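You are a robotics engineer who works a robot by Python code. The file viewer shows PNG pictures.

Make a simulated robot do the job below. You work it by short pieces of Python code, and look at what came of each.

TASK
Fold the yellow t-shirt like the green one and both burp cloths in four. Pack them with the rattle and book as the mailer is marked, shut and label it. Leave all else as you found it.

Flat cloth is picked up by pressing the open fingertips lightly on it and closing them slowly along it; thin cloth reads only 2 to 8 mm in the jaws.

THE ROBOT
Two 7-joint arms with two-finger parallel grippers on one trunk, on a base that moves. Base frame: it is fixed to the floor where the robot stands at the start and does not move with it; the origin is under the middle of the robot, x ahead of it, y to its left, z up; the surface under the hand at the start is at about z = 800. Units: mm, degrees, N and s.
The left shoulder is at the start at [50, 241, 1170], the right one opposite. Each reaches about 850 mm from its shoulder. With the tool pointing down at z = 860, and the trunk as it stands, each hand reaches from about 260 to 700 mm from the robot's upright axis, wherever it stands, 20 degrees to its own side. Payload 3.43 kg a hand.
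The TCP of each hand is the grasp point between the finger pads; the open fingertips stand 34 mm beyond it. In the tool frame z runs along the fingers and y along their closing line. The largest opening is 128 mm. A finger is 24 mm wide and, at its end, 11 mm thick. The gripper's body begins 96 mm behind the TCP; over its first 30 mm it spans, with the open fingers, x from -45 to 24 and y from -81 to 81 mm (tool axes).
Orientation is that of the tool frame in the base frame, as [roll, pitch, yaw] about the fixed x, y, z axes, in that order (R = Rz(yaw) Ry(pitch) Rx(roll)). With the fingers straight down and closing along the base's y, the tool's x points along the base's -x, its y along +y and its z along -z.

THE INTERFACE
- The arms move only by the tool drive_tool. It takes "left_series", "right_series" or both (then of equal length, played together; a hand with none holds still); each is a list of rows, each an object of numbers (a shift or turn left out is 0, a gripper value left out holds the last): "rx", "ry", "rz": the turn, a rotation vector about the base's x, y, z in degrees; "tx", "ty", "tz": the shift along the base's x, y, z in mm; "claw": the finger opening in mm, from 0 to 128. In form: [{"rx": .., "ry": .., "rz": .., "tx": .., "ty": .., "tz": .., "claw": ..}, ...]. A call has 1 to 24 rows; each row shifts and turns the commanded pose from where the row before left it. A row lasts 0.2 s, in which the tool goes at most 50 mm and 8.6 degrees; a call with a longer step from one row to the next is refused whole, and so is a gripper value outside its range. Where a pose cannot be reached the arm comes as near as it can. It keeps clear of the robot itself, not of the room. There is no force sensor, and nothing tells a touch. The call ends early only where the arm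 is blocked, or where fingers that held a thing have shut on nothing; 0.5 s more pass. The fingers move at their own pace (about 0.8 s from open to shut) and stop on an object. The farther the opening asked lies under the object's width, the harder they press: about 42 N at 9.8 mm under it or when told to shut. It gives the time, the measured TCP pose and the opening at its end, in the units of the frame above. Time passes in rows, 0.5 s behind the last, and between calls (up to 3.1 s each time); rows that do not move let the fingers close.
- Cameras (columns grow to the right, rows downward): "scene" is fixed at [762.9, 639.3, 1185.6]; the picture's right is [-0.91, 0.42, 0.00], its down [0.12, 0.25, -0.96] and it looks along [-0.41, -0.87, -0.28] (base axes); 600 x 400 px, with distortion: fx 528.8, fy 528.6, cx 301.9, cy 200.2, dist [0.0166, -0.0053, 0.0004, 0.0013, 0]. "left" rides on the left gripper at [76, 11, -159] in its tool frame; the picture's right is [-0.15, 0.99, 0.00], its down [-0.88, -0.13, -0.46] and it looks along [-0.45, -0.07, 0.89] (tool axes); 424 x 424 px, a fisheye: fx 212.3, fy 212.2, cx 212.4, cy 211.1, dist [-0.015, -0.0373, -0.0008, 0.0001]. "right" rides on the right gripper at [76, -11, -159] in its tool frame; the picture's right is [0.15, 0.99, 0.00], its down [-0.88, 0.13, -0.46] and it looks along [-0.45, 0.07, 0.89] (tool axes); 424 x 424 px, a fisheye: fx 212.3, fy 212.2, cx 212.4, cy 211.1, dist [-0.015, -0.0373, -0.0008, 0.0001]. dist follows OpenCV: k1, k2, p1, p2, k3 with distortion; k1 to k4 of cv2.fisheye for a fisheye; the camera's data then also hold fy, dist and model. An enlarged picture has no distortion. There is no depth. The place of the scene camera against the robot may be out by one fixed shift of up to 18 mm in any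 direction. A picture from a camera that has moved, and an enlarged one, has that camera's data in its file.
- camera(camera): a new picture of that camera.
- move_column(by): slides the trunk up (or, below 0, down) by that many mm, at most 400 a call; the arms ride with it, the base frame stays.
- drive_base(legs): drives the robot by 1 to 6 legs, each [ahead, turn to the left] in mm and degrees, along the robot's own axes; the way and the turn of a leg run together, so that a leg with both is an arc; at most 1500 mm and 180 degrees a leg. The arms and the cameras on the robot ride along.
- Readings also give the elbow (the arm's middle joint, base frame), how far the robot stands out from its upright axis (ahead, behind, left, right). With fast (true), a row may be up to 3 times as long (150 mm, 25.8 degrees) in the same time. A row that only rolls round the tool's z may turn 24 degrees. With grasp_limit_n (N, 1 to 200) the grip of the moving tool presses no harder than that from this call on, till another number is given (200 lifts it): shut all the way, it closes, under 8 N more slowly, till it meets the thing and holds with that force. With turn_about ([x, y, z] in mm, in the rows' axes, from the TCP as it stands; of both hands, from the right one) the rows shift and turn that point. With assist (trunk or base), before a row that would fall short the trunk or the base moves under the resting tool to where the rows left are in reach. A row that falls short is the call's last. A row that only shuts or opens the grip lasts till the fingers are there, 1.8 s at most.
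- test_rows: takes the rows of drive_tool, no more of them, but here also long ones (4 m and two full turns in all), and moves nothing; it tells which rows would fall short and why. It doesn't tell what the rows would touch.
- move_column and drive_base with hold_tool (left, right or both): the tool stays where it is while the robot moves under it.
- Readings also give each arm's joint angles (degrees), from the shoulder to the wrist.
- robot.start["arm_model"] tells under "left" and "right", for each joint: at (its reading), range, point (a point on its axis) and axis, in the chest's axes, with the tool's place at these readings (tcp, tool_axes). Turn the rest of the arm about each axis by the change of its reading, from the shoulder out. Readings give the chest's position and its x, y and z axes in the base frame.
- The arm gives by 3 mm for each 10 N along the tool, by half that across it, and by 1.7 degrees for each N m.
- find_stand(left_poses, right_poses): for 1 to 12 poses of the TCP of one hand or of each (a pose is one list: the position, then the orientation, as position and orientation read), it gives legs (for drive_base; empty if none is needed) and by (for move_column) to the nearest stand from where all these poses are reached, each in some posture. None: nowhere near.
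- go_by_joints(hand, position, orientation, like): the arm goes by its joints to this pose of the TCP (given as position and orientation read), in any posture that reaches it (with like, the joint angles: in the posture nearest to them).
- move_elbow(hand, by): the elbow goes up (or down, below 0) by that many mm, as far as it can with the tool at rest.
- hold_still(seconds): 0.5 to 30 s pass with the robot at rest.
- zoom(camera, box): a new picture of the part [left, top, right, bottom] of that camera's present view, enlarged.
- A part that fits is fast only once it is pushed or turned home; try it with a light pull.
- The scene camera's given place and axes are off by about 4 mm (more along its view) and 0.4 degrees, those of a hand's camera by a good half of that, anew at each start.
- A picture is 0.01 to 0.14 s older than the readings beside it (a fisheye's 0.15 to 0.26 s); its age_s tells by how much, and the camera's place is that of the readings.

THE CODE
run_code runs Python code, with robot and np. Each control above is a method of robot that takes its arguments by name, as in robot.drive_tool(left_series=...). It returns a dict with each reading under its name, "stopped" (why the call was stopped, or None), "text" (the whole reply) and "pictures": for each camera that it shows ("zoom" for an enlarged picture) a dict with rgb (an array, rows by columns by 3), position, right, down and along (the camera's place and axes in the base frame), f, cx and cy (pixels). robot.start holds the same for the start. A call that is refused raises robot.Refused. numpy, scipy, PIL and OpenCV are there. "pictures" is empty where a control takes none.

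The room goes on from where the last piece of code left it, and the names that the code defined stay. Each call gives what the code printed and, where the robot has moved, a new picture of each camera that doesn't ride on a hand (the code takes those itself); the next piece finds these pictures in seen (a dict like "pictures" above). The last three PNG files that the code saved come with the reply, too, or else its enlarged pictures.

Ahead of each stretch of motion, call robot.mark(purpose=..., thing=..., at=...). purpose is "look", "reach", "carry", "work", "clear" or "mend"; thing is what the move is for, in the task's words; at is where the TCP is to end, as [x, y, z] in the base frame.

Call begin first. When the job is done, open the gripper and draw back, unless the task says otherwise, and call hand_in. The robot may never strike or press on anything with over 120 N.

Request:
begin()

```text
The code runs in /workdir/runs/start0.
t: 0.0
left_position: [469.6, 214.8, 950.7]
left_orientation: [-180.0, 0.0, 180.0]
left_width: 128.0
left_joint angles: [84.5, 45.1, -79.7, 100.5, -92.6, 96.9, -125.1]
left_elbow: [282.0, 447.0, 1151.0]
right_position: [501.5, -125.9, 936.3]
right_orientation: [180.0, 0.0, 180.0]
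right_width: 128.0
right_joint angles: [64.3, 20.6, -51.8, 88.2, 62.4, -115.2, 53.1]
right_elbow: [322.0, -336.0, 1053.0]
trunk travel left (down, up): [-341.0, 60.0]
robot x, y, heading: [-2.5, 0.9, -0.1]
stands out: [550.0, 280.0, 510.0, 410.0]
chest position: [0.0, 0.0, 1170.1]
chest axes: [[1.0, 0.0, 0.0], [0.0, 1.0, 0.0], [0.0, 0.0, 1.0]]
at 0 s; pictures: scene
```

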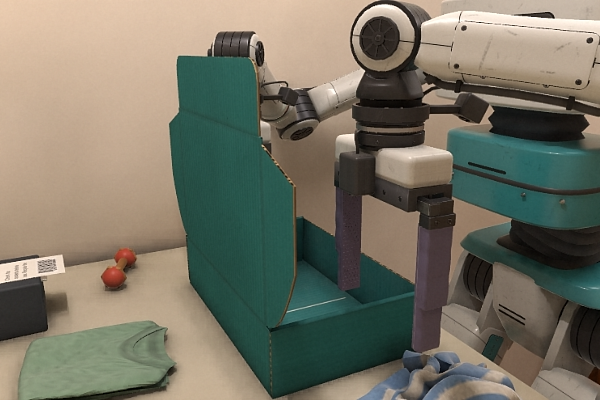

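```python
from PIL import Image
import json
print(robot.start.keys())
print(robot.start["arm_model"])
def save(p,name,scale=1):
    im=Image.fromarray(p['rgb'].astype(np.uint8))
    if scale!=1: im=im.resize((int(im.width*scale),int(im.height*scale)),Image.LANCZOS)
    im.save(name)
L=robot.camera(camera='left'); R=robot.camera(camera='right')
print(L['text'])
print({k:v for k,v in L['pictures']['left'].items() if k!='rgb'})
save(L['pictures']['left'],'l.png',2); save(R['pictures']['right'],'r.png',2)
save(robot.start['pictures']['scene'],'s.png',2)
```

```text
dict_keys(['stopped', 'text', 't', 'left_position', 'left_orientation', 'left_width', 'left_joint angles', 'left_elbow', 'right_position', 'right_orientation', 'right_width', 'right_joint angles', 'right_elbow', 'trunk travel left (down, up)', 'robot x, y, heading', 'stands out', 'chest position', 'chest axes', 'pictures', 'arm_model'])
{'left': {'at': [84.48, 45.14, -79.71, 100.5, -92.65, 96.95, -125.12], 'range': [[-66.0, 170.0], [-23.0, 147.0], [-147.0, 147.0], [2.0, 144.0], [-164.0, 164.0], [-115.0, 115.0], [-172.0, 172.0]], 'point': [[50.0, 176.8, 0.0], [50.0, 241.2, 0.0], [115.3, 307.1, -6.3], [281.9, 447.0, -18.8], [353.2, 380.5, -8.1], [469.7, 214.9, 16.6], [469.7, 214.9, -38.4]], 'axis': [[0.0, -1.0, 0.0], [0.0962, 0.0, 0.9954], [-0.7021, -0.7088, 0.0679], [0.0313, -0.126, -0.9915], [-0.5715, 0.8116, -0.1212], [0.8177, 0.5757, -0.0007], [0.0005, 0.0005, 1.0]], 'slides': [False, False, False, False, False, False, False], 'tcp': [469.6, 214.8, -219.4], 'tool_axes': [[-1.0, -0.0005, 0.0005], [-0.0005, 1.0, -0.0005], [-0.0005, -0.0005, -1.0]]}, 'right': {'at': [64.32, 20.6, -51.75, 88.2, 62.42, -115.16, 53.1], 'range': [[-66.0, 170.0], [-23.0, 147.0], [-147.0, 147.0], [2.0, 144.0], [-164.0, 164.0], [-115.0,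 115.0], [-172.0, 172.0]], 'point': [[50.0, -176.7, 0.0], [50.0, -241.1, 0.0], [128.5, -273.9, -37.7], [321.9, -335.5, -117.0], [390.6, -273.6, -84.5], [501.5, -125.9, 2.2], [501.5, -125.9, -52.8]], 'axis': [[0.0, -1.0, 0.0], [-0.4333, 0.0, -0.9012], [0.8436, -0.3519, -0.4056], [0.144, -0.5795, 0.8022], [0.5436, 0.7237, 0.4252], [0.7996, -0.6005, -0.0001], [0.0, 0.0001, -1.0]], 'slides': [False, False, False, False, False, False, False], 'tcp': [501.5, -125.9, -233.8], 'tool_axes': [[-1.0, 0.0, 0.0], [0.0, 1.0, 0.0001], [0.0, 0.0001, -1.0]]}}
taken
{'position': array([ 394.2,  225.4, 1110.1]), 'right': array([ 0.1454,  0.9894, -0.002 ]), 'down': array([ 0.881 , -0.1286,  0.4552]), 'along': array([ 0.4501, -0.0679, -0.8904]), 'f': 212.3, 'cx': 212.4, 'cy': 211.1, 'fy': 212.2, 'dist': array([-0.015 , -0.0373, -0.0008,  0.0001]), 'model': 'fisheye', 'age_s': 0.178}
at 0 s; pictures: l.png, r.png, s.png
```

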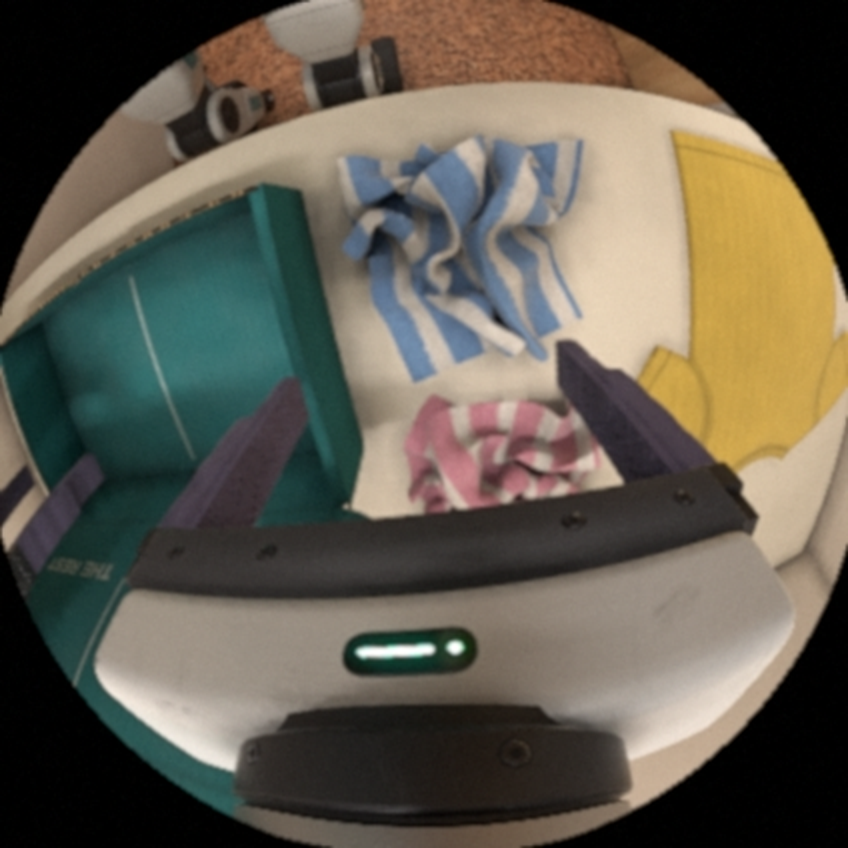

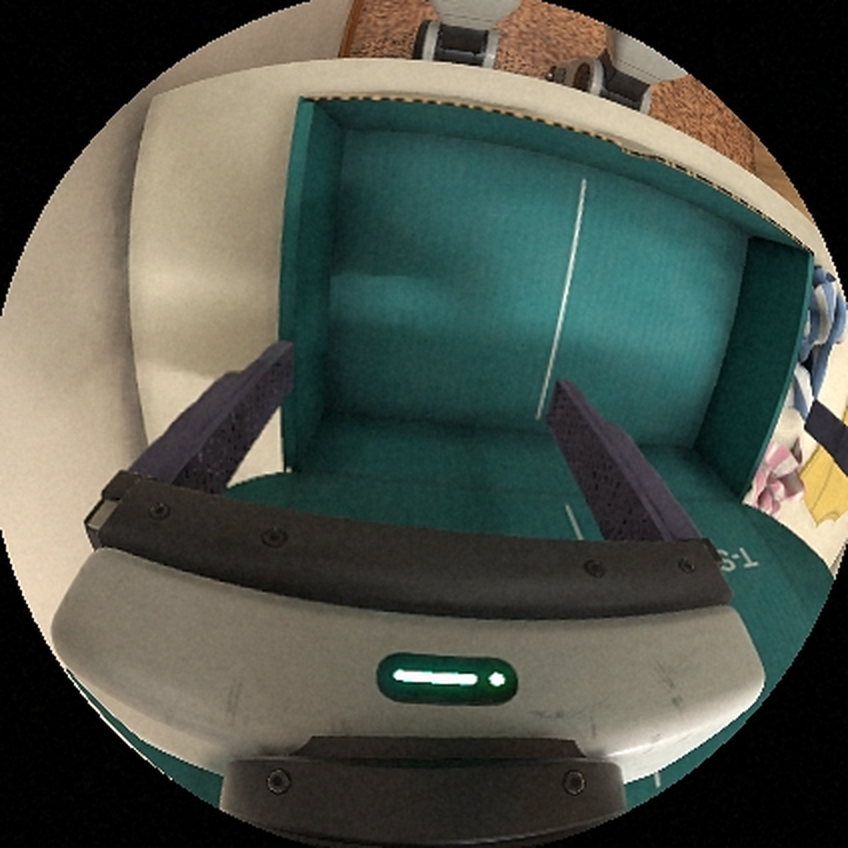

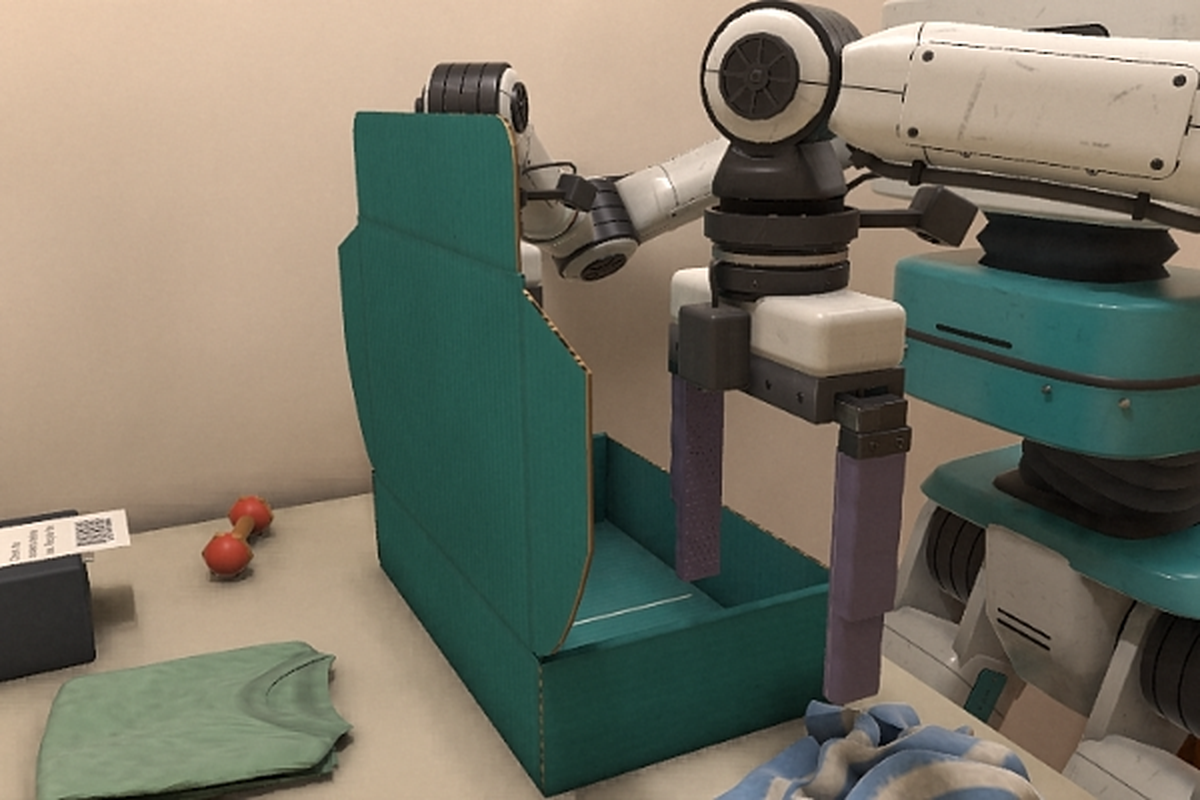

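```python
import cv2
from scipy.spatial.transform import Rotation as Rot
from PIL import ImageDraw
def proj(p,P):
    P=np.atleast_2d(np.array(P,float)); d=P-np.array(p['position'])
    X=d@np.array(p['right']);Y=d@np.array(p['down']);Z=d@np.array(p['along'])
    fy=p.get('fy',p['f']); k=p.get('dist',None)
    if p.get('model')=='fisheye':
        r=np.hypot(X,Y); th=np.arctan2(r,Z); t2=th*th
        td=th*(1+k[0]*t2+k[1]*t2**2+k[2]*t2**3+k[3]*t2**4)
        td=np.where(th>1.45,10,td)
        s=td/np.maximum(r,1e-9)
        return np.stack([p['f']*X*s+p['cx'],fy*Y*s+p['cy']],-1)
    Z=np.where(Z<1,1e-3,Z)
    x=X/Z;y=Y/Z
    if k is not None and len(k)>=5:
        r2=np.minimum(x*x+y*y,2);rad=1+k[0]*r2+k[1]*r2**2+k[4]*r2**3
        x,y=x*rad+2*k[2]*x*y+k[3]*(r2+2*x*x),y*rad+k[2]*(r2+2*y*y)+2*k[3]*x*y
    return np.stack([p['f']*x+p['cx'],fy*y+p['cy']],-1)
def ray(p,uv):
    fy=p.get('fy',p['f']); k=p.get('dist',None)
    x=(uv[0]-p['cx'])/p['f'];y=(uv[1]-p['cy'])/fy
    if p.get('model')=='fisheye':
        td=np.hypot(x,y); th=td
        for i in range(30):
            t2=th*th; th=td/(1+k[0]*t2+k[1]*t2**2+k[2]*t2**3+k[3]*t2**4)
        v=np.array([x/td*np.sin(th),y/td*np.sin(th),np.cos(th)])
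    else:
        if k is not None and len(k)>=5:
            q=cv2.undistortPoints(np.array([[[x,y]]],float),np.eye(3),np.array(k,float))[0,0]; x,y=q
        v=np.array([x,y,1.]);v/=np.linalg.norm(v)
    return v[0]*np.array(p['right'])+v[1]*np.array(p['down'])+v[2]*np.array(p['along'])
def onz(p,uv,z=800):
    d=ray(p,uv);o=np.array(p['position']);return o+d*(z-o[2])/d[2]
def onplane(p,uv,p0,n):
    d=ray(p,uv);o=np.array(p['position']);return o+d*((np.array(p0)-o)@n)/(d@n)
def tri(*obs):
    A=np.zeros((3,3));b=np.zeros(3)
    for p,uv in obs:
        d=ray(p,uv);M=np.eye(3)-np.outer(d,d);A+=M;b+=M@np.array(p['position'])
    X=np.linalg.solve(A,b)
    e=[np.linalg.norm(np.cross(ray(p,uv),X-np.array(p['position']))) for p,uv in obs]
    return X.round(1),np.round(e,1)
def ortho(p,x0,x1,y0,y1,z=800,s=2,name=None,grid=50,pts=None):
    # image: up=+x, left=+y
    H=int((x1-x0)*s);W=int((y1-y0)*s)
    xs=x1-(np.arange(H)+.5)/s; ys=y1-(np.arange(W)+.5)/s
    XX,YY=np.meshgrid(xs,ys,indexing='ij')
    uv=proj(p,np.stack([XX.ravel(),YY.ravel(),np.full(XX.size,z)],-1)).reshape(H,W,2).astype(np.float32)
    im=cv2.remap(p['rgb'].astype(np.uint8),uv[...,0],uv[...,1],cv2.INTER_CUBIC)
    if name:
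        I=Image.fromarray(im);d=ImageDraw.Draw(I,'RGBA')
        if grid:
            for x in range(int(np.ceil(x0/grid)*grid),int(x1)+1,grid):
                v=(x1-x)*s;d.line([(0,v),(W,v)],fill=(0,0,0,60));d.text((2,v-11),str(x),fill=(255,0,0,255))
            for y in range(int(np.ceil(y0/grid)*grid),int(y1)+1,grid):
                u=(y1-y)*s;d.line([(u,0),(u,H)],fill=(0,0,0,60));d.text((u+2,2),str(y),fill=(255,0,0,255))
        if pts is not None:
            for q in pts:
                u=(y1-q[1])*s;v=(x1-q[0])*s;d.ellipse([u-3,v-3,u+3,v+3],outline=(255,0,0,255))
        I.save(name)
    return im
def cam(c):
    return robot.camera(camera=c)['pictures'][c]
def zoom(c,box,name=None):
    p=robot.zoom(camera=c,box=box)['pictures']['zoom']
    if name: save(p,name)
    return p
L0=L['pictures']['left'];R0=R['pictures']['right'];S0=robot.start['pictures']['scene']
print({k:v for k,v in S0.items() if k!='rgb'})
ortho(L0,200,850,-100,900,name='l.png',s=1.2)
ortho(R0,200,750,-500,300,name='r.png',s=1.4)
ortho(S0,200,1000,-500,400,name='s.png',s=1.2)
```

```text
{'position': array([ 762.9,  639.3, 1185.6]), 'right': array([-0.9066,  0.422 ,  0.    ]), 'down': array([ 0.1172,  0.2517, -0.9607]), 'along': array([-0.4054, -0.871 , -0.2776]), 'f': 528.8, 'cx': 301.9, 'cy': 200.2, 'fy': 528.6, 'dist': array([ 0.0166, -0.0053,  0.0004,  0.0013,  0.    ]), 'model': 'radial', 'age_s': 0.047}
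at 0 s; pictures: l.png, r.png, s.png
```

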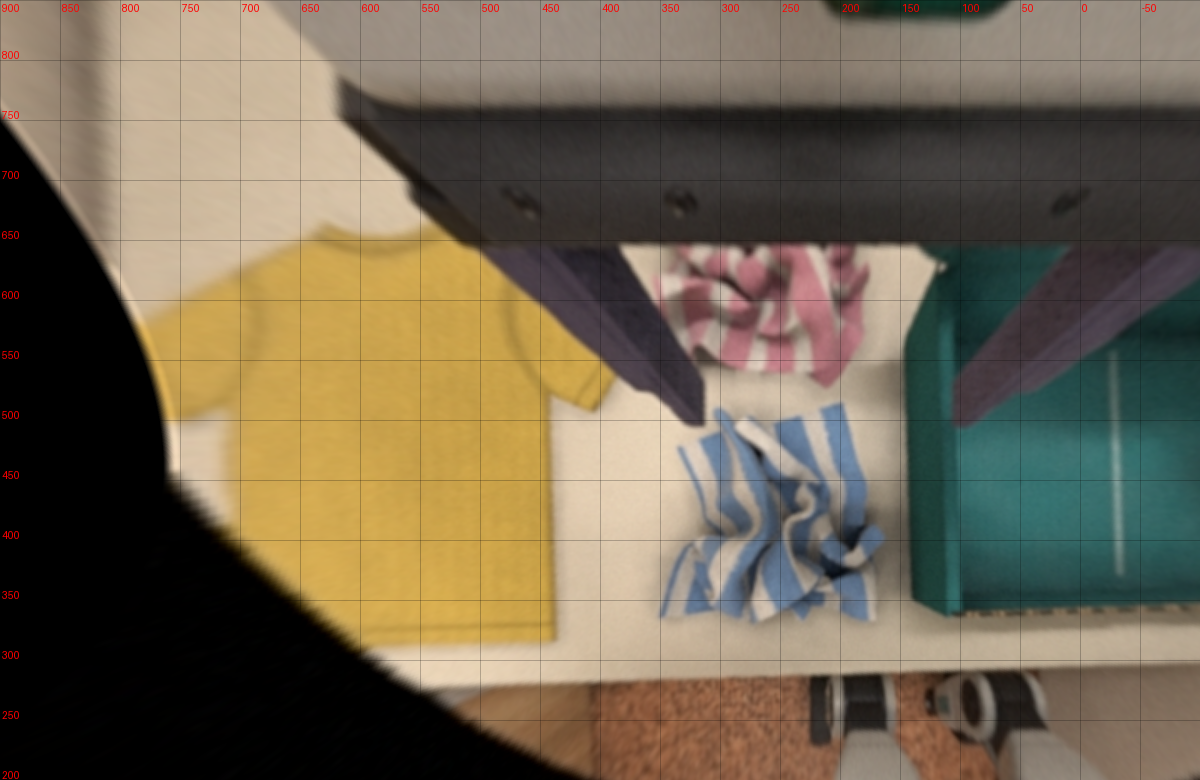

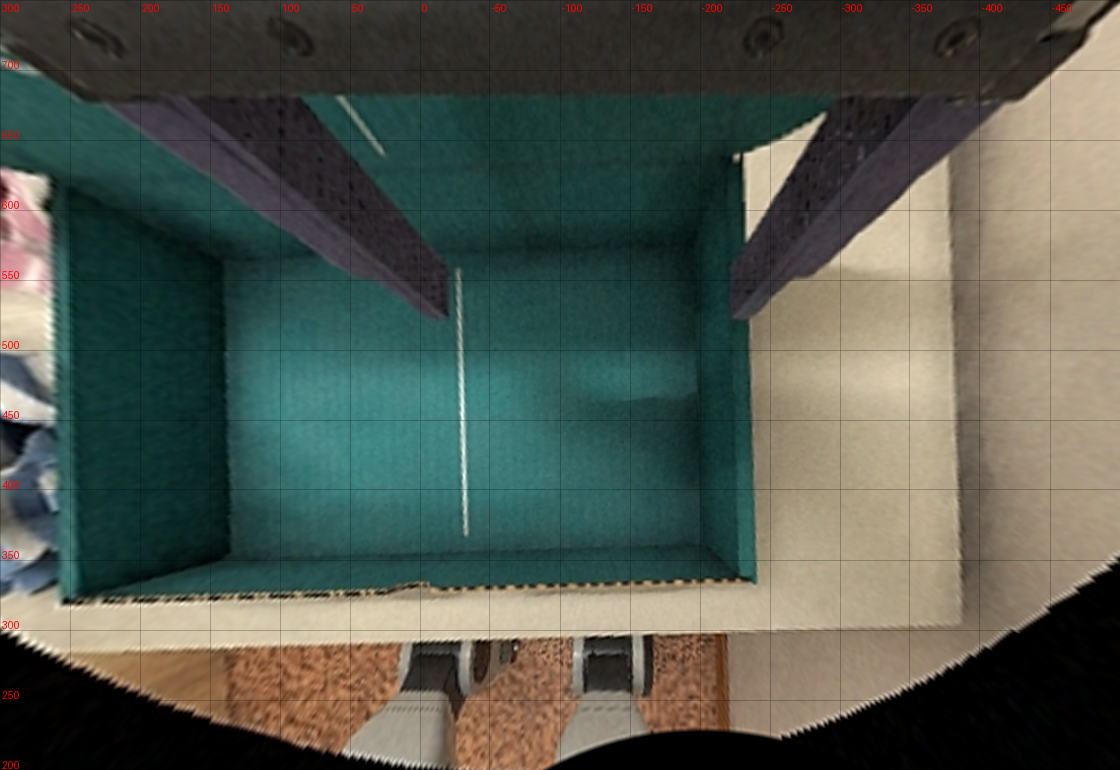

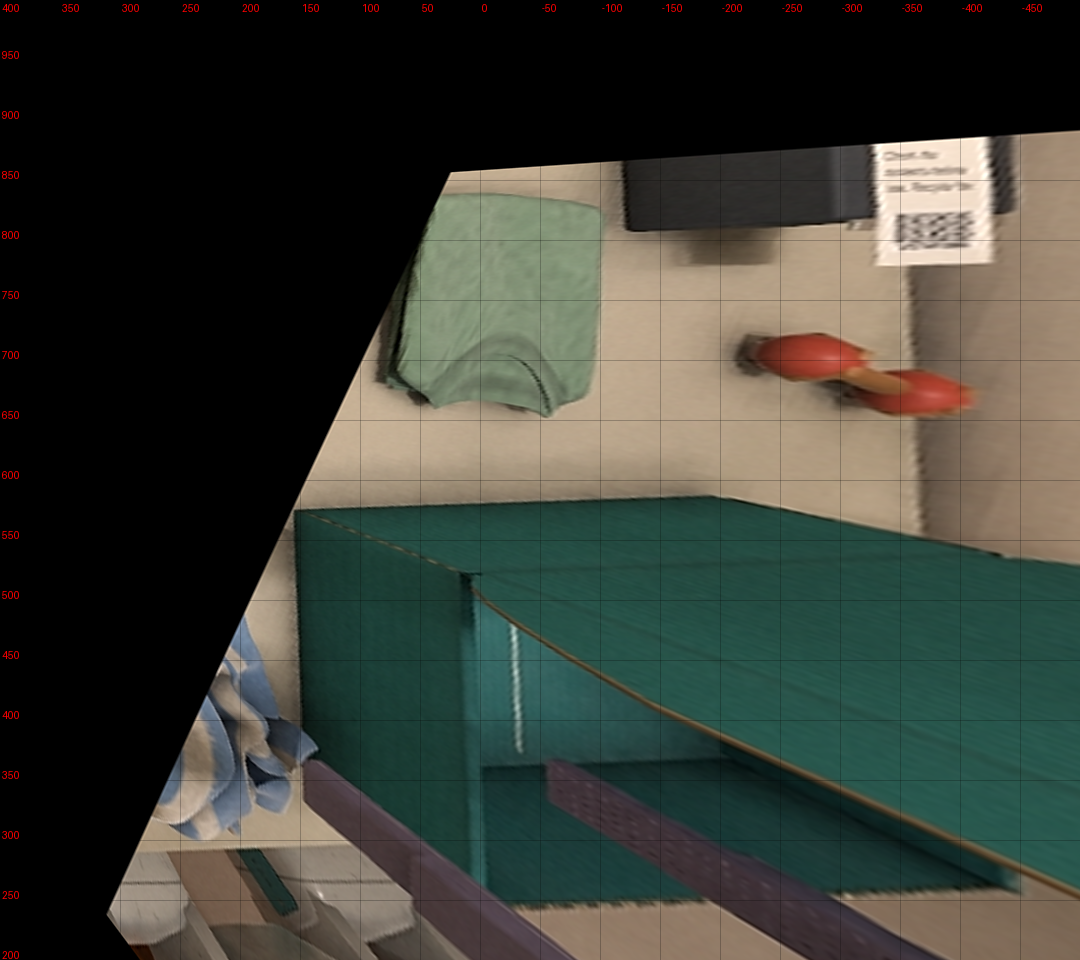

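```python
zg=zoom('scene',[0,300,200,400],'a.png')
zl=zoom('scene',[0,230,150,340],'b.png')
zb=zoom('left',[0,220,130,380],'c.png')
print(zg['rgb'].shape,{k:v for k,v in zg.items() if k!='rgb'})
```

```text
(396, 600, 3) {'position': array([ 762.9,  639.3, 1185.6]), 'right': array([-0.9066,  0.422 ,  0.    ]), 'down': array([ 0.1172,  0.2517, -0.9607]), 'along': array([-0.4054, -0.871 , -0.2776]), 'f': 1592.8, 'cx': 906.4, 'cy': -207.3, 'age_s': 0.047}
at 0 s; pictures: a.png, b.png, c.png
```

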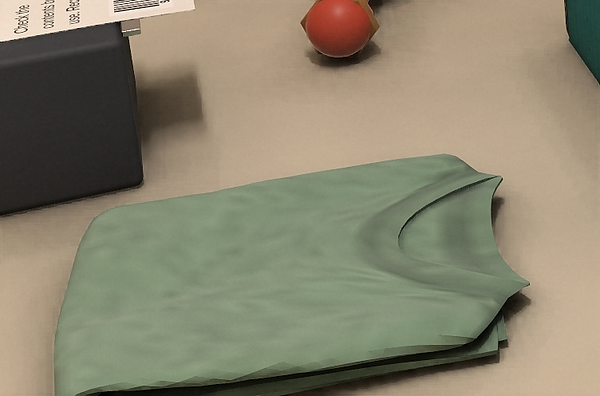

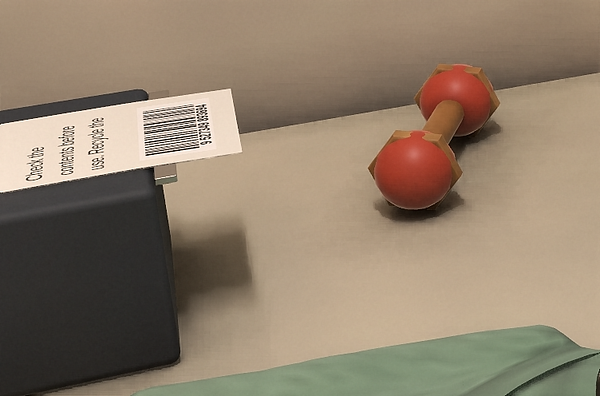

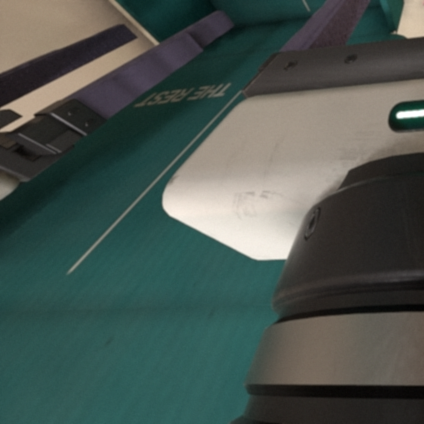

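```python
zb=zoom('right',[330,220,424,340],'a.png')
zb=zoom('scene',[150,40,330,240],'b.png')
zb=zoom('scene',[240,200,440,400],'c.png')
```

```text
at 0 s; pictures: a.png, b.png, c.png
```

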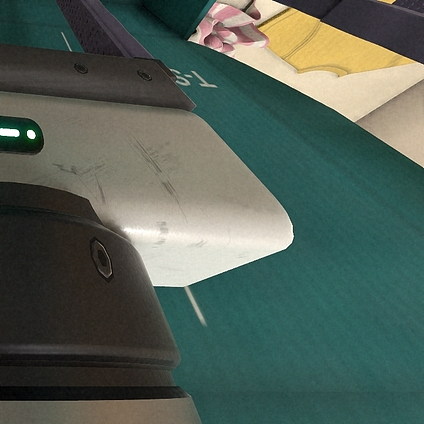

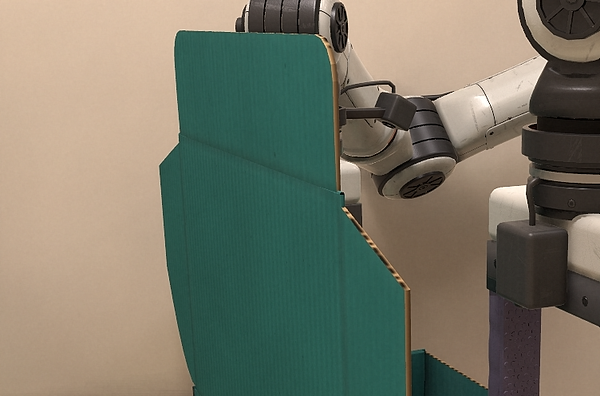

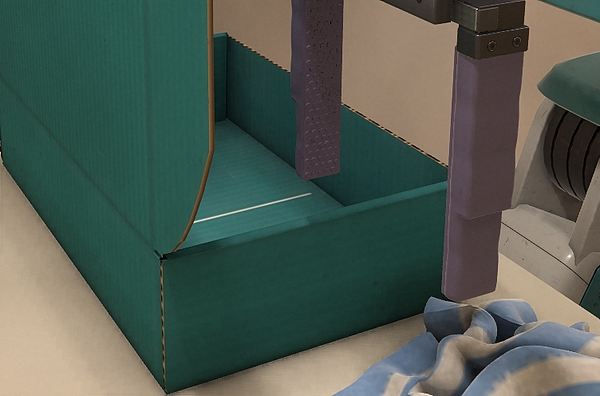

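```python
# box corners
print('BL bottom',onz(S0,(272.5,397.5)))
print('BR bottom',onz(S0,(190.5,283)))
print('FL top',tri((R0,(811/2,252/2)),(L0,(262/2,184/2))))
print('FR top',tri((R0,(300/2,97/2)),(S0,(303.5,217))))
print('BL top',tri((S0,(271,329)),(L0,(347/2,508/2)),(R0,(744/2,503/2))))
print('BR top',tri((S0,(186.5,235)),(R0,(287/2,470/2))))
print('line near',tri((S0,(345,297.5)),(L0,(132/2,277/2)),(R0,(584/2,180/2))))
print('line far',tri((L0,(193/2,458/2)),(R0,(539/2,418/2))))
print('FL bot', tri((L0,(303/2,191/2)),(S0,(411,362))))
for nm,uv in dict(lidTL=(261,137),lidTR=(179.5,109),flapTL=(253,58),flapTR=(178,57)).items():
    print(nm,[onplane(S0,uv,[0,yy,0],np.array([0,1,0])).round() for yy in ((150,140) if 'L' in nm[-1] else (-200,-190))])
```

```text
BL bottom [573.93540673 153.23953921 800.        ]
BR bottom [ 586.18948075 -190.08731598  800.        ]
FL top (array([351.3, 141.6, 883.1]), array([1.5, 1.5]))
FR top (array([ 361.1, -211.9,  881.3]), array([2.1, 2.1]))
BL top (array([567.7, 148.1, 885.8]), array([4.6, 3.1, 4.3]))
BR top (array([ 583.2, -203.8,  880.4]), array([2.2, 2.2]))
line near (array([371.6, -32.7, 799. ]), array([2. , 1.4, 3. ]))
line far (array([556.5, -26. , 801.6]), array([0.2, 0.2]))
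FL bot (array([353.6, 129.4, 770.1]), array([6.8, 6.8]))
lidTL [array([ 580.,  150., 1100.]), array([ 576.,  140., 1099.])]
lidTR [array([ 584., -200., 1093.]), array([ 586., -190., 1094.])]
flapTL [array([ 586.,  150., 1176.]), array([ 583.,  140., 1176.])]
flapTR [array([ 581., -200., 1171.]), array([ 583., -190., 1172.])]
at 0 s; pictures: none, as the robot has not moved
```

```python
za=zoom('left',[40,0,240,110],'a.png')
zb=zoom('left',[240,0,424,140],'b.png')
zc=zoom('right',[100,0,300,90],'c.png')
print(onz(R0,(176,25),0),onz(R0,(181,3),0))
print(onz(L0,(308,15),0),onz(L0,(317,42),0))
print(onz(R0,(376,62),0),onz(R0,(378,80),0))
print('wheel',tri((L0,(175,40)),(R0,(305,43))))
```

```text
[ -71.88973466 -403.94425535    0.        ] [-265.15249285 -414.88163815    0.        ]
[-270.28179137  900.92018141    0.        ] [-32.58738983 890.17183693   0.        ]
[-327.00196061  888.48793263    0.        ] [-157.73559677  894.45029299    0.        ]
wheel (array([ 90.9, 138.3, 396.1]), array([12.2, 12.2]))
at 0 s; pictures: a.png, b.png, c.png
```

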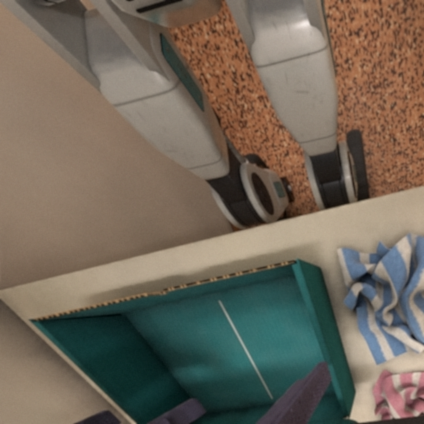

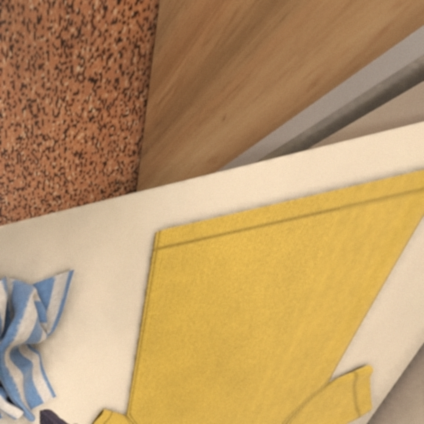

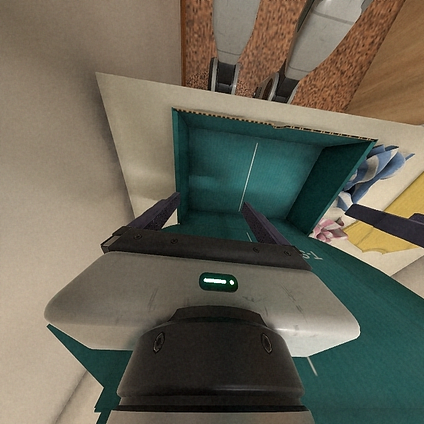

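```python
ny=np.array([0,1.,0])
for nm,uv in dict(torso=(447,160),hip=(461,243),thigh=(448,300),chest=(442,10)).items():
    print(nm,[onplane(S0,uv,[0,yy,0],ny).round() for yy in (-100,-150,-200)])
print('table far-left',onz(L0,(808/2,550/2)), 'right edge',onz(R0,(152/2,96/2)))
print('wall corner ray',[onz(L0,(835/2,585/2),z).round() for z in (800,850,900)])
for z in (0,60,120): print(z,onz(L0,(175,40),z).round(),onz(L0,(112,60),z).round(),onz(R0,(230,22),z).round(),onz(R0,(308,45),z).round())
D=[180,0,180]
r=robot.find_stand(left_poses=[[340,700,834]+D,[620,700,834]+D],right_poses=[[340,450,834]+D,[620,450,834]+D]);print(r['text'])
r=robot.find_stand(left_poses=[[340,700,834]+D,[620,700,834]+D]);print(r['text'])
r=robot.find_stand(right_poses=[[690,-270,834]+D]);print(r['text'])
r=robot.find_stand(right_poses=[[800,-200,900]+D]);print(r['text'])
za=zoom('scene',[400,200,600,400],'a.png')
za=zoom('left',[330,200,424,330],'b.png')
save(L0,'c.png',3)
```

```text
torso [array([ 131., -100.,  990.]), array([  88., -150.,  977.]), array([  45., -200.,  964.])]
hip [array([  81., -100.,  823.]), array([  35., -150.,  798.]), array([ -11., -200.,  774.])]
thigh [array([ 101., -100.,  706.]), array([  57., -150.,  674.]), array([  12., -200.,  642.])]
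chest [array([ 166., -100., 1244.]), array([ 125., -150., 1248.]), array([  85., -200., 1252.])]
table far-left [909.78562527 853.10286623 800.        ] right edge [ 304.25544027 -386.58086171  800.        ]
wall corner ray [array([1222., 1261.,  800.]), array([1089., 1094.,  850.]), array([955., 927., 900.])]
0 [-57.  94.   0.] [ -54. -272.    0.] [-125. -127.    0.] [-113.  313.    0.]
60 [-33. 101.  60.] [ -30. -246.   60.] [ -95. -128.   60.] [-84. 289.  60.]
120 [ -8. 108. 120.] [  -6. -219.  120.] [ -64. -128.  120.] [-54. 264. 120.]
legs: [[0.0, 81.9], [530.3, 0.0], [0.0, -81.9]]
by: 0.0
legs: [[0.0, 56.3], [270.4, 0.0], [0.0, -56.3]]
by: 0.0
legs: [[150.0, 0.0]]
by: -100.0
legs: [[0.0, -45.0], [106.1, 0.0], [0.0, 105.0]]
by: 0.0
at 0 s; pictures: scene, a.png, b.png, c.png
```

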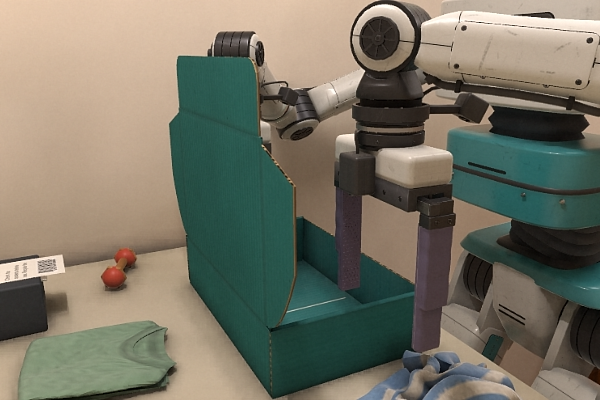

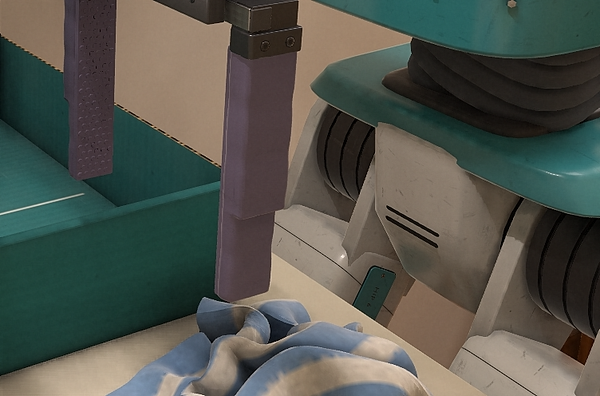

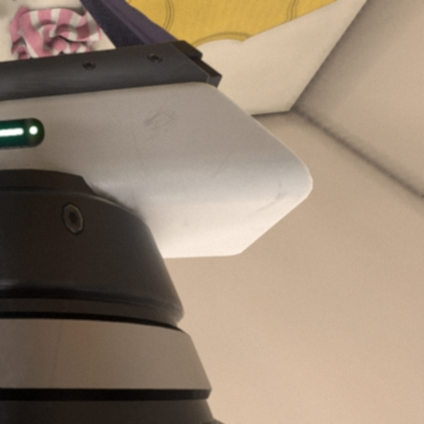

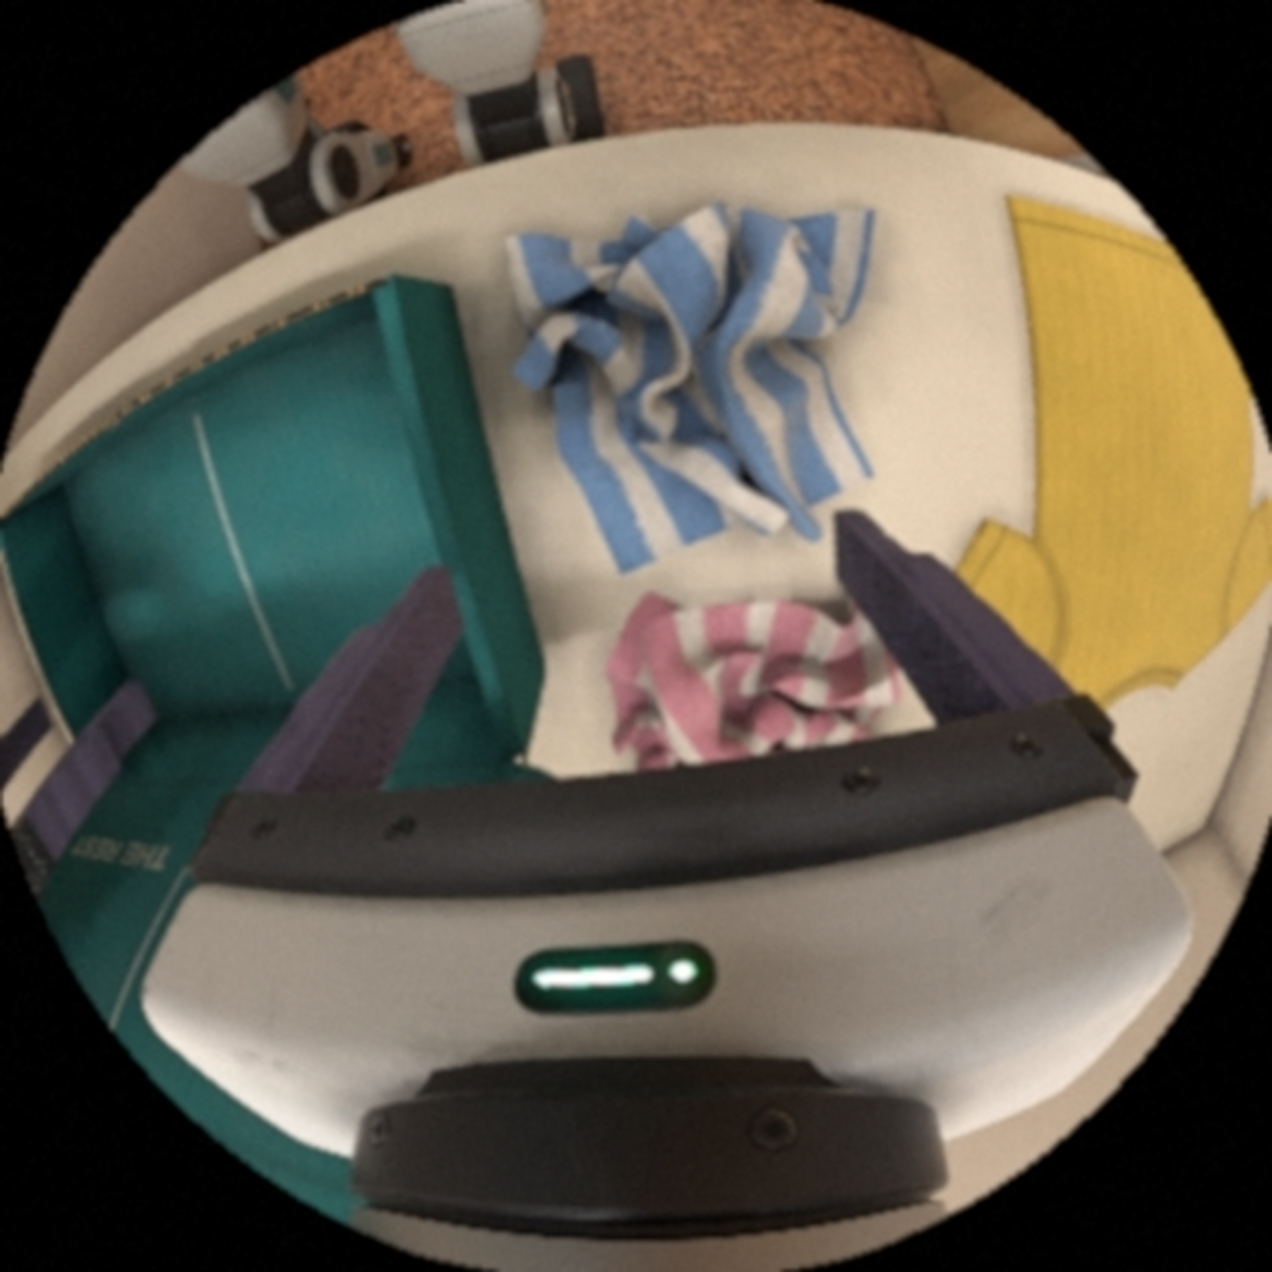

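```python
r=robot.test_rows(left_series=[dict(tx=-100,ty=0,tz=100)]);print(r)
r=robot.test_rows(left_series=[dict(tx=200,ty=0,tz=-116)]);print(r['text'])
r=robot.test_rows(right_series=[dict(tx=-100,ty=0,tz=150)]);print(r['text'])
for uv in [(22,360),(32,341),(150,321),(167,329),(176,363),(160,385)]:
    print(uv,onz(S0,uv,815).round(),onz(S0,uv,822).round())
ortho(S0,620,880,-130,130,z=818,s=4,name='a.png',grid=20)
zg=zoom('scene',[100,310,200,400],'b.png')
zg=zoom('scene',[0,320,100,400],'c.png')
```

```text
{'stopped': None, 'text': 'every row is in reach', 'every row is in reach': '', 'pictures': {}}
left hand would fall short: row 1 (row 1: joint 7 at its end (1 is at the shoulder); short by 18.0 mm and 0.0 degrees; no clear posture reaches the last pose from here; it does with the base 100.0 mm ahead and 0.0 to the left; it does with the tool turned by [21.0, -21.0, 0.0] degrees about the base axes; with assist the robot looks for a place from which the rows are in reach)
every row is in reach
(22, 360) [834. -26. 815.] [832. -14. 822.]
(32, 341) [823. -70. 815.] [822. -57. 822.]
(150, 321) [675. -58. 815.] [676. -45. 822.]
(167, 329) [657. -26. 815.] [659. -13. 822.]
(176, 363) [663.  61. 815.] [665.  72. 822.]
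(160, 385) [689.  97. 815.] [691. 107. 822.]
at 0 s; pictures: scene, a.png, b.png, c.png
```

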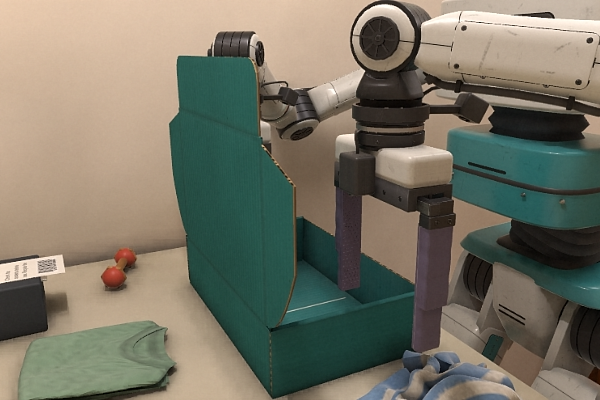

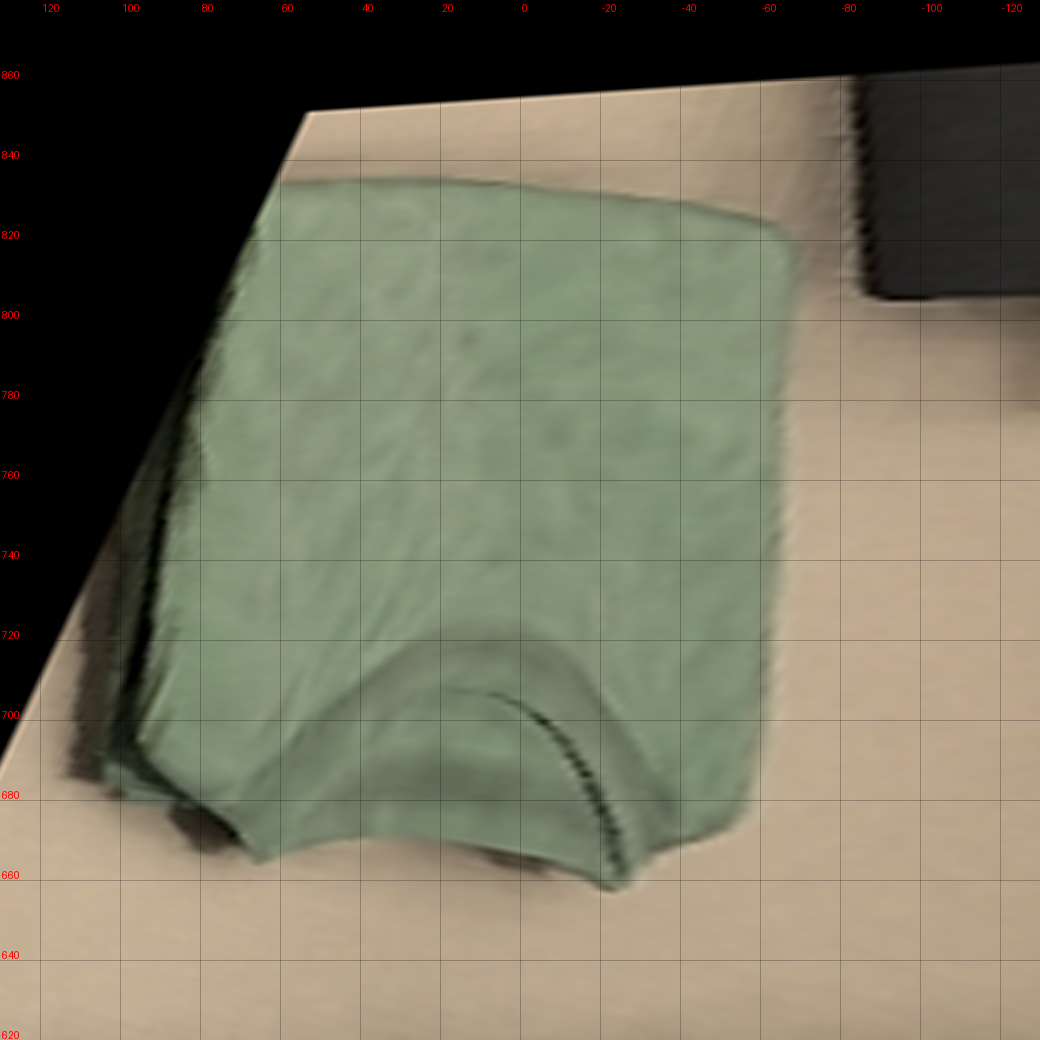

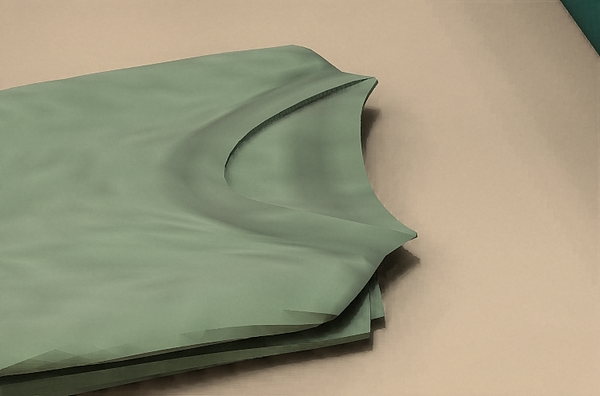

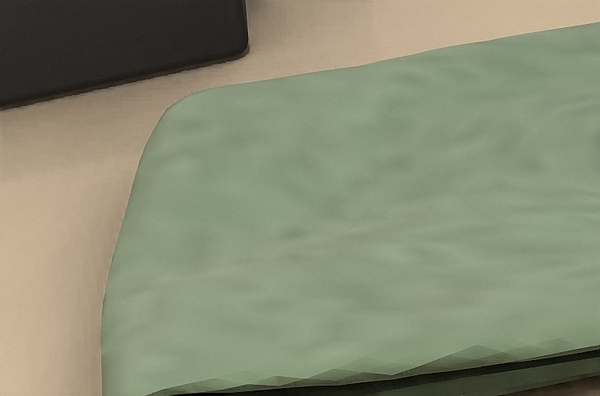

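```python
AM=robot.start['arm_model']
def rotm(a,t):
    a=np.array(a,float);a/=np.linalg.norm(a);K=np.array([[0,-a[2],a[1]],[a[2],0,-a[0]],[-a[1],a[0],0]])
    return np.eye(3)+np.sin(t)*K+(1-np.cos(t))*K@K
def fk(h,q):
    m=AM[h];Rm=np.eye(3);t=np.zeros(3);P=[];A=[]
    for i in range(7):
        p=np.array(m['point'][i]);a=np.array(m['axis'][i])
        P.append(Rm@p+t);A.append(Rm@a)
        Ri=rotm(a,np.radians(q[i]-m['at'][i]))
        t=Rm@(p-Ri@p)+t;Rm=Rm@Ri
    return Rm@np.array(m['tcp'])+t,Rm@np.array(m['tool_axes']).T,np.array(P),np.array(A)
for h in ('left','right'):
    p,Rm,P,A=fk(h,[0,0,0,0,0,0,0]);print(h,p.round(),'\n',Rm.round(2),'\n',P.round(),'\n',A.round(2))
```

```text
left [  50.  241. -846.] 
 [[-1.  0.  0.]
 [ 0.  1. -0.]
 [-0. -0. -1.]] 
 [[  50.  177.    0.]
 [  50.  241.    0.]
 [  50.  241.  -93.]
 [  70.  241. -310.]
 [  50.  241. -406.]
 [  50.  241. -610.]
 [  50.  241. -665.]] 
 [[ 0. -1.  0.]
 [ 1.  0. -0.]
 [ 0.  0.  1.]
 [-0. -1.  0.]
 [ 0.  0.  1.]
 [-0. -1.  0.]
 [-0.  0.  1.]]
right [  50. -241. -846.] 
 [[-1. -0.  0.]
 [-0.  1. -0.]
 [-0. -0. -1.]] 
 [[  50. -177.    0.]
 [  50. -241.    0.]
 [  50. -241.  -93.]
 [  70. -241. -310.]
 [  50. -241. -406.]
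 [  50. -241. -610.]
 [  50. -241. -665.]] 
 [[ 0. -1.  0.]
 [-1.  0. -0.]
 [ 0. -0. -1.]
 [ 0. -1.  0.]
 [-0. -0. -1.]
 [ 0. -1. -0.]
 [ 0. -0. -1.]]
at 0 s; pictures: none, as the robot has not moved
```

```python
RD=np.diag([-1.,1,-1])
RNG=np.array(AM['left']['range'])
def Rz(a): return rotm([0,0,1],np.radians(a))
def Ry(a): return rotm([0,1,0],np.radians(a))
def Rx(a): return rotm([1,0,0],np.radians(a))
def eul(Rm): return Rot.from_matrix(Rm).as_euler('xyz',degrees=True)
def mat(e): return Rot.from_euler('xyz',e,degrees=True).as_matrix()
def ik(h,p,Rm,sw):
    # chest frame; sw: swivel deg array, 0=elbow down, 90=outward, 180=up. returns q(n,2,7), elbow(n,3)
    s=1 if h=='left' else -1
    S=np.array([50,241.2*s,0]);W=p-236*Rm[:,2];d=W-S;Lw=np.linalg.norm(d)
    a=np.hypot(20,310);b=np.hypot(20,300)
    if Lw>a+b-2: return None
    bend=np.pi-np.arccos(np.clip((a*a+b*b-Lw*Lw)/(2*a*b),-1,1))
    q4=bend+np.arctan2(20,310)+np.arctan2(20,300)
    u=np.array([20,0,-310.]);R4=rotm([0,-1,0],q4);w=u+R4@np.array([-20,0,-300.])
    wl=w/np.linalg.norm(w);el=u-(u@wl)*wl;el/=np.linalg.norm(el)
    n=d/Lw;dn=np.array([0,0,-1.]);dn=dn-(dn@n)*n;dn/=np.linalg.norm(dn);out=np.cross(n,dn)*s
    sw=np.radians(np.atleast_1d(sw));e=np.cos(sw)[:,None]*dn+np.sin(sw)[:,None]*out
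    B=np.stack([np.tile(n,(len(sw),1)),e,np.cross(n,e)],-1)
    Rs=B@np.stack([wl,el,np.cross(wl,el)],-1).T
    E=S+Rs@u
    an=Rot.from_matrix(Rs).as_euler('YXZ',degrees=True)
    q1=-an[:,0];q2=an[:,1]*s;q3=an[:,2]*s
    Rw=np.transpose(Rs@R4,(0,2,1))@Rm@RD.T
    an=Rot.from_matrix(Rw).as_euler('ZYZ',degrees=True)
    wr=lambda x:(x+180)%360-180
    qa=np.stack([q1,q2,q3,np.full(len(sw),np.degrees(q4)),an[:,0]*s,-an[:,1],an[:,2]*s],-1)
    qb=qa.copy();qb[:,4]=wr(qa[:,4]+180);qb[:,5]*=-1;qb[:,6]=wr(qa[:,6]+180)
    return np.stack([qa,qb],1),E,W
def marg(q): return np.minimum(q-RNG[:,0],RNG[:,1]-q).min(-1)
import warnings; warnings.filterwarnings('ignore')
for h in ('left','right'):
    p=np.array(robot.start[h+'_position'])-[0,0,1170]
    q,E,W=ik(h,p,RD,np.arange(0,181,15))
    for i in range(len(E)): print(h,i*15,q[i,1 if h=='left' else 0].round(),E[i].round(),marg(q[i]).round())
```

```text
left 0 [  43.   -2.   -3.  101. -180.  144. -176.] [ 276.  227. -213.] [-29. -29.]
left 15 [  44.    9.  -13.  101. -156.  141. -158.] [ 279.  284. -205.] [-26. -26.]
left 30 [  48.   20.  -23.  101. -136.  134. -143.] [ 282.  338. -183.] [-19. -19.]
left 45 [  54.   29.  -36.  101. -120.  125. -134.] [ 283.  384. -148.] [-10. -10.]
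left 60 [  64.   38.  -51.  101. -108.  115. -128.] [ 283.  419. -102.] [0. 0.]
left 75 [  76.   44.  -69.  101.  -98.  103. -126.] [283. 441. -49.] [12. 12.]
left 90 [  92.   46.  -90.  101.  -88.   91. -125.] [281. 449.   9.] [24. 24.]
left 105 [ 108.   44. -111.  101.  -79.   80. -126.] [278. 441.  66.] [35. 35.]
left 120 [ 121.   38. -129.  101.  -68.   69. -130.] [275. 419. 119.] [18. 18.]
left 135 [ 130.   30. -144.  101.  -56.   58. -136.] [271. 384. 165.] [3. 3.]
left 150 [ 136.   20. -157.  101.  -41.   49. -145.] [266. 339. 200.] [-10. -10.]
left 165 [ 140.    9. -167.  101.  -22.   43. -159.] [262. 285. 223.] [-20. -20.]
left 180 [ 142.   -2. -177.  101.    0.   41. -176.] [258. 228. 230.] [-30. -30.]
right 0 [  46.  -10.  -10.   88.   -0. -135.   14.] [ 283. -182. -197.] [-20. -20.]
right 15 [  49.   -1.  -21.   88.   21. -133.   29.] [ 296. -231. -190.] [-18. -18.]
right 30 [  53.    9.  -32.   88.   39. -128.   41.] [ 307. -278. -170.] [-13. -13.]
right 45 [  60.   17.  -44.   88.   55. -120.   50.] [ 317. -317. -139.] [-5. -5.]
right 60 [  68.   23.  -58.   88.   68. -111.   55.] [ 325. -348.  -98.] [4. 4.]
right 75 [  79.   27.  -74.   88.   79. -101.   58.] [ 330. -367.  -50.] [14. 14.]
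right 90 [ 90.  29. -90.  88.  90. -90.  59.] [ 331. -374.    1.] [25. 25.]
right 105 [ 102.   27. -106.   88.  101.  -80.   58.] [ 329. -367.   52.] [35. 35.]
right 120 [ 112.   23. -122.   88.  112.  -70.   55.] [ 324. -348.  100.] [25. 25.]
right 135 [ 121.   17. -136.   88.  125.  -60.   49.] [ 316. -318.  141.] [11. 11.]
right 150 [ 127.    9. -148.   88.  141.  -53.   41.] [ 306. -278.  172.] [-1. -1.]
right 165 [ 132.   -0. -159.   88.  159.  -47.   29.] [ 294. -232.  192.] [-12. -12.]
right 180 [ 134.  -10. -170.   88. -180.  -45.   14.] [ 281. -182.  199.] [-23. -23.]
at 0 s; pictures: none, as the robot has not moved
```

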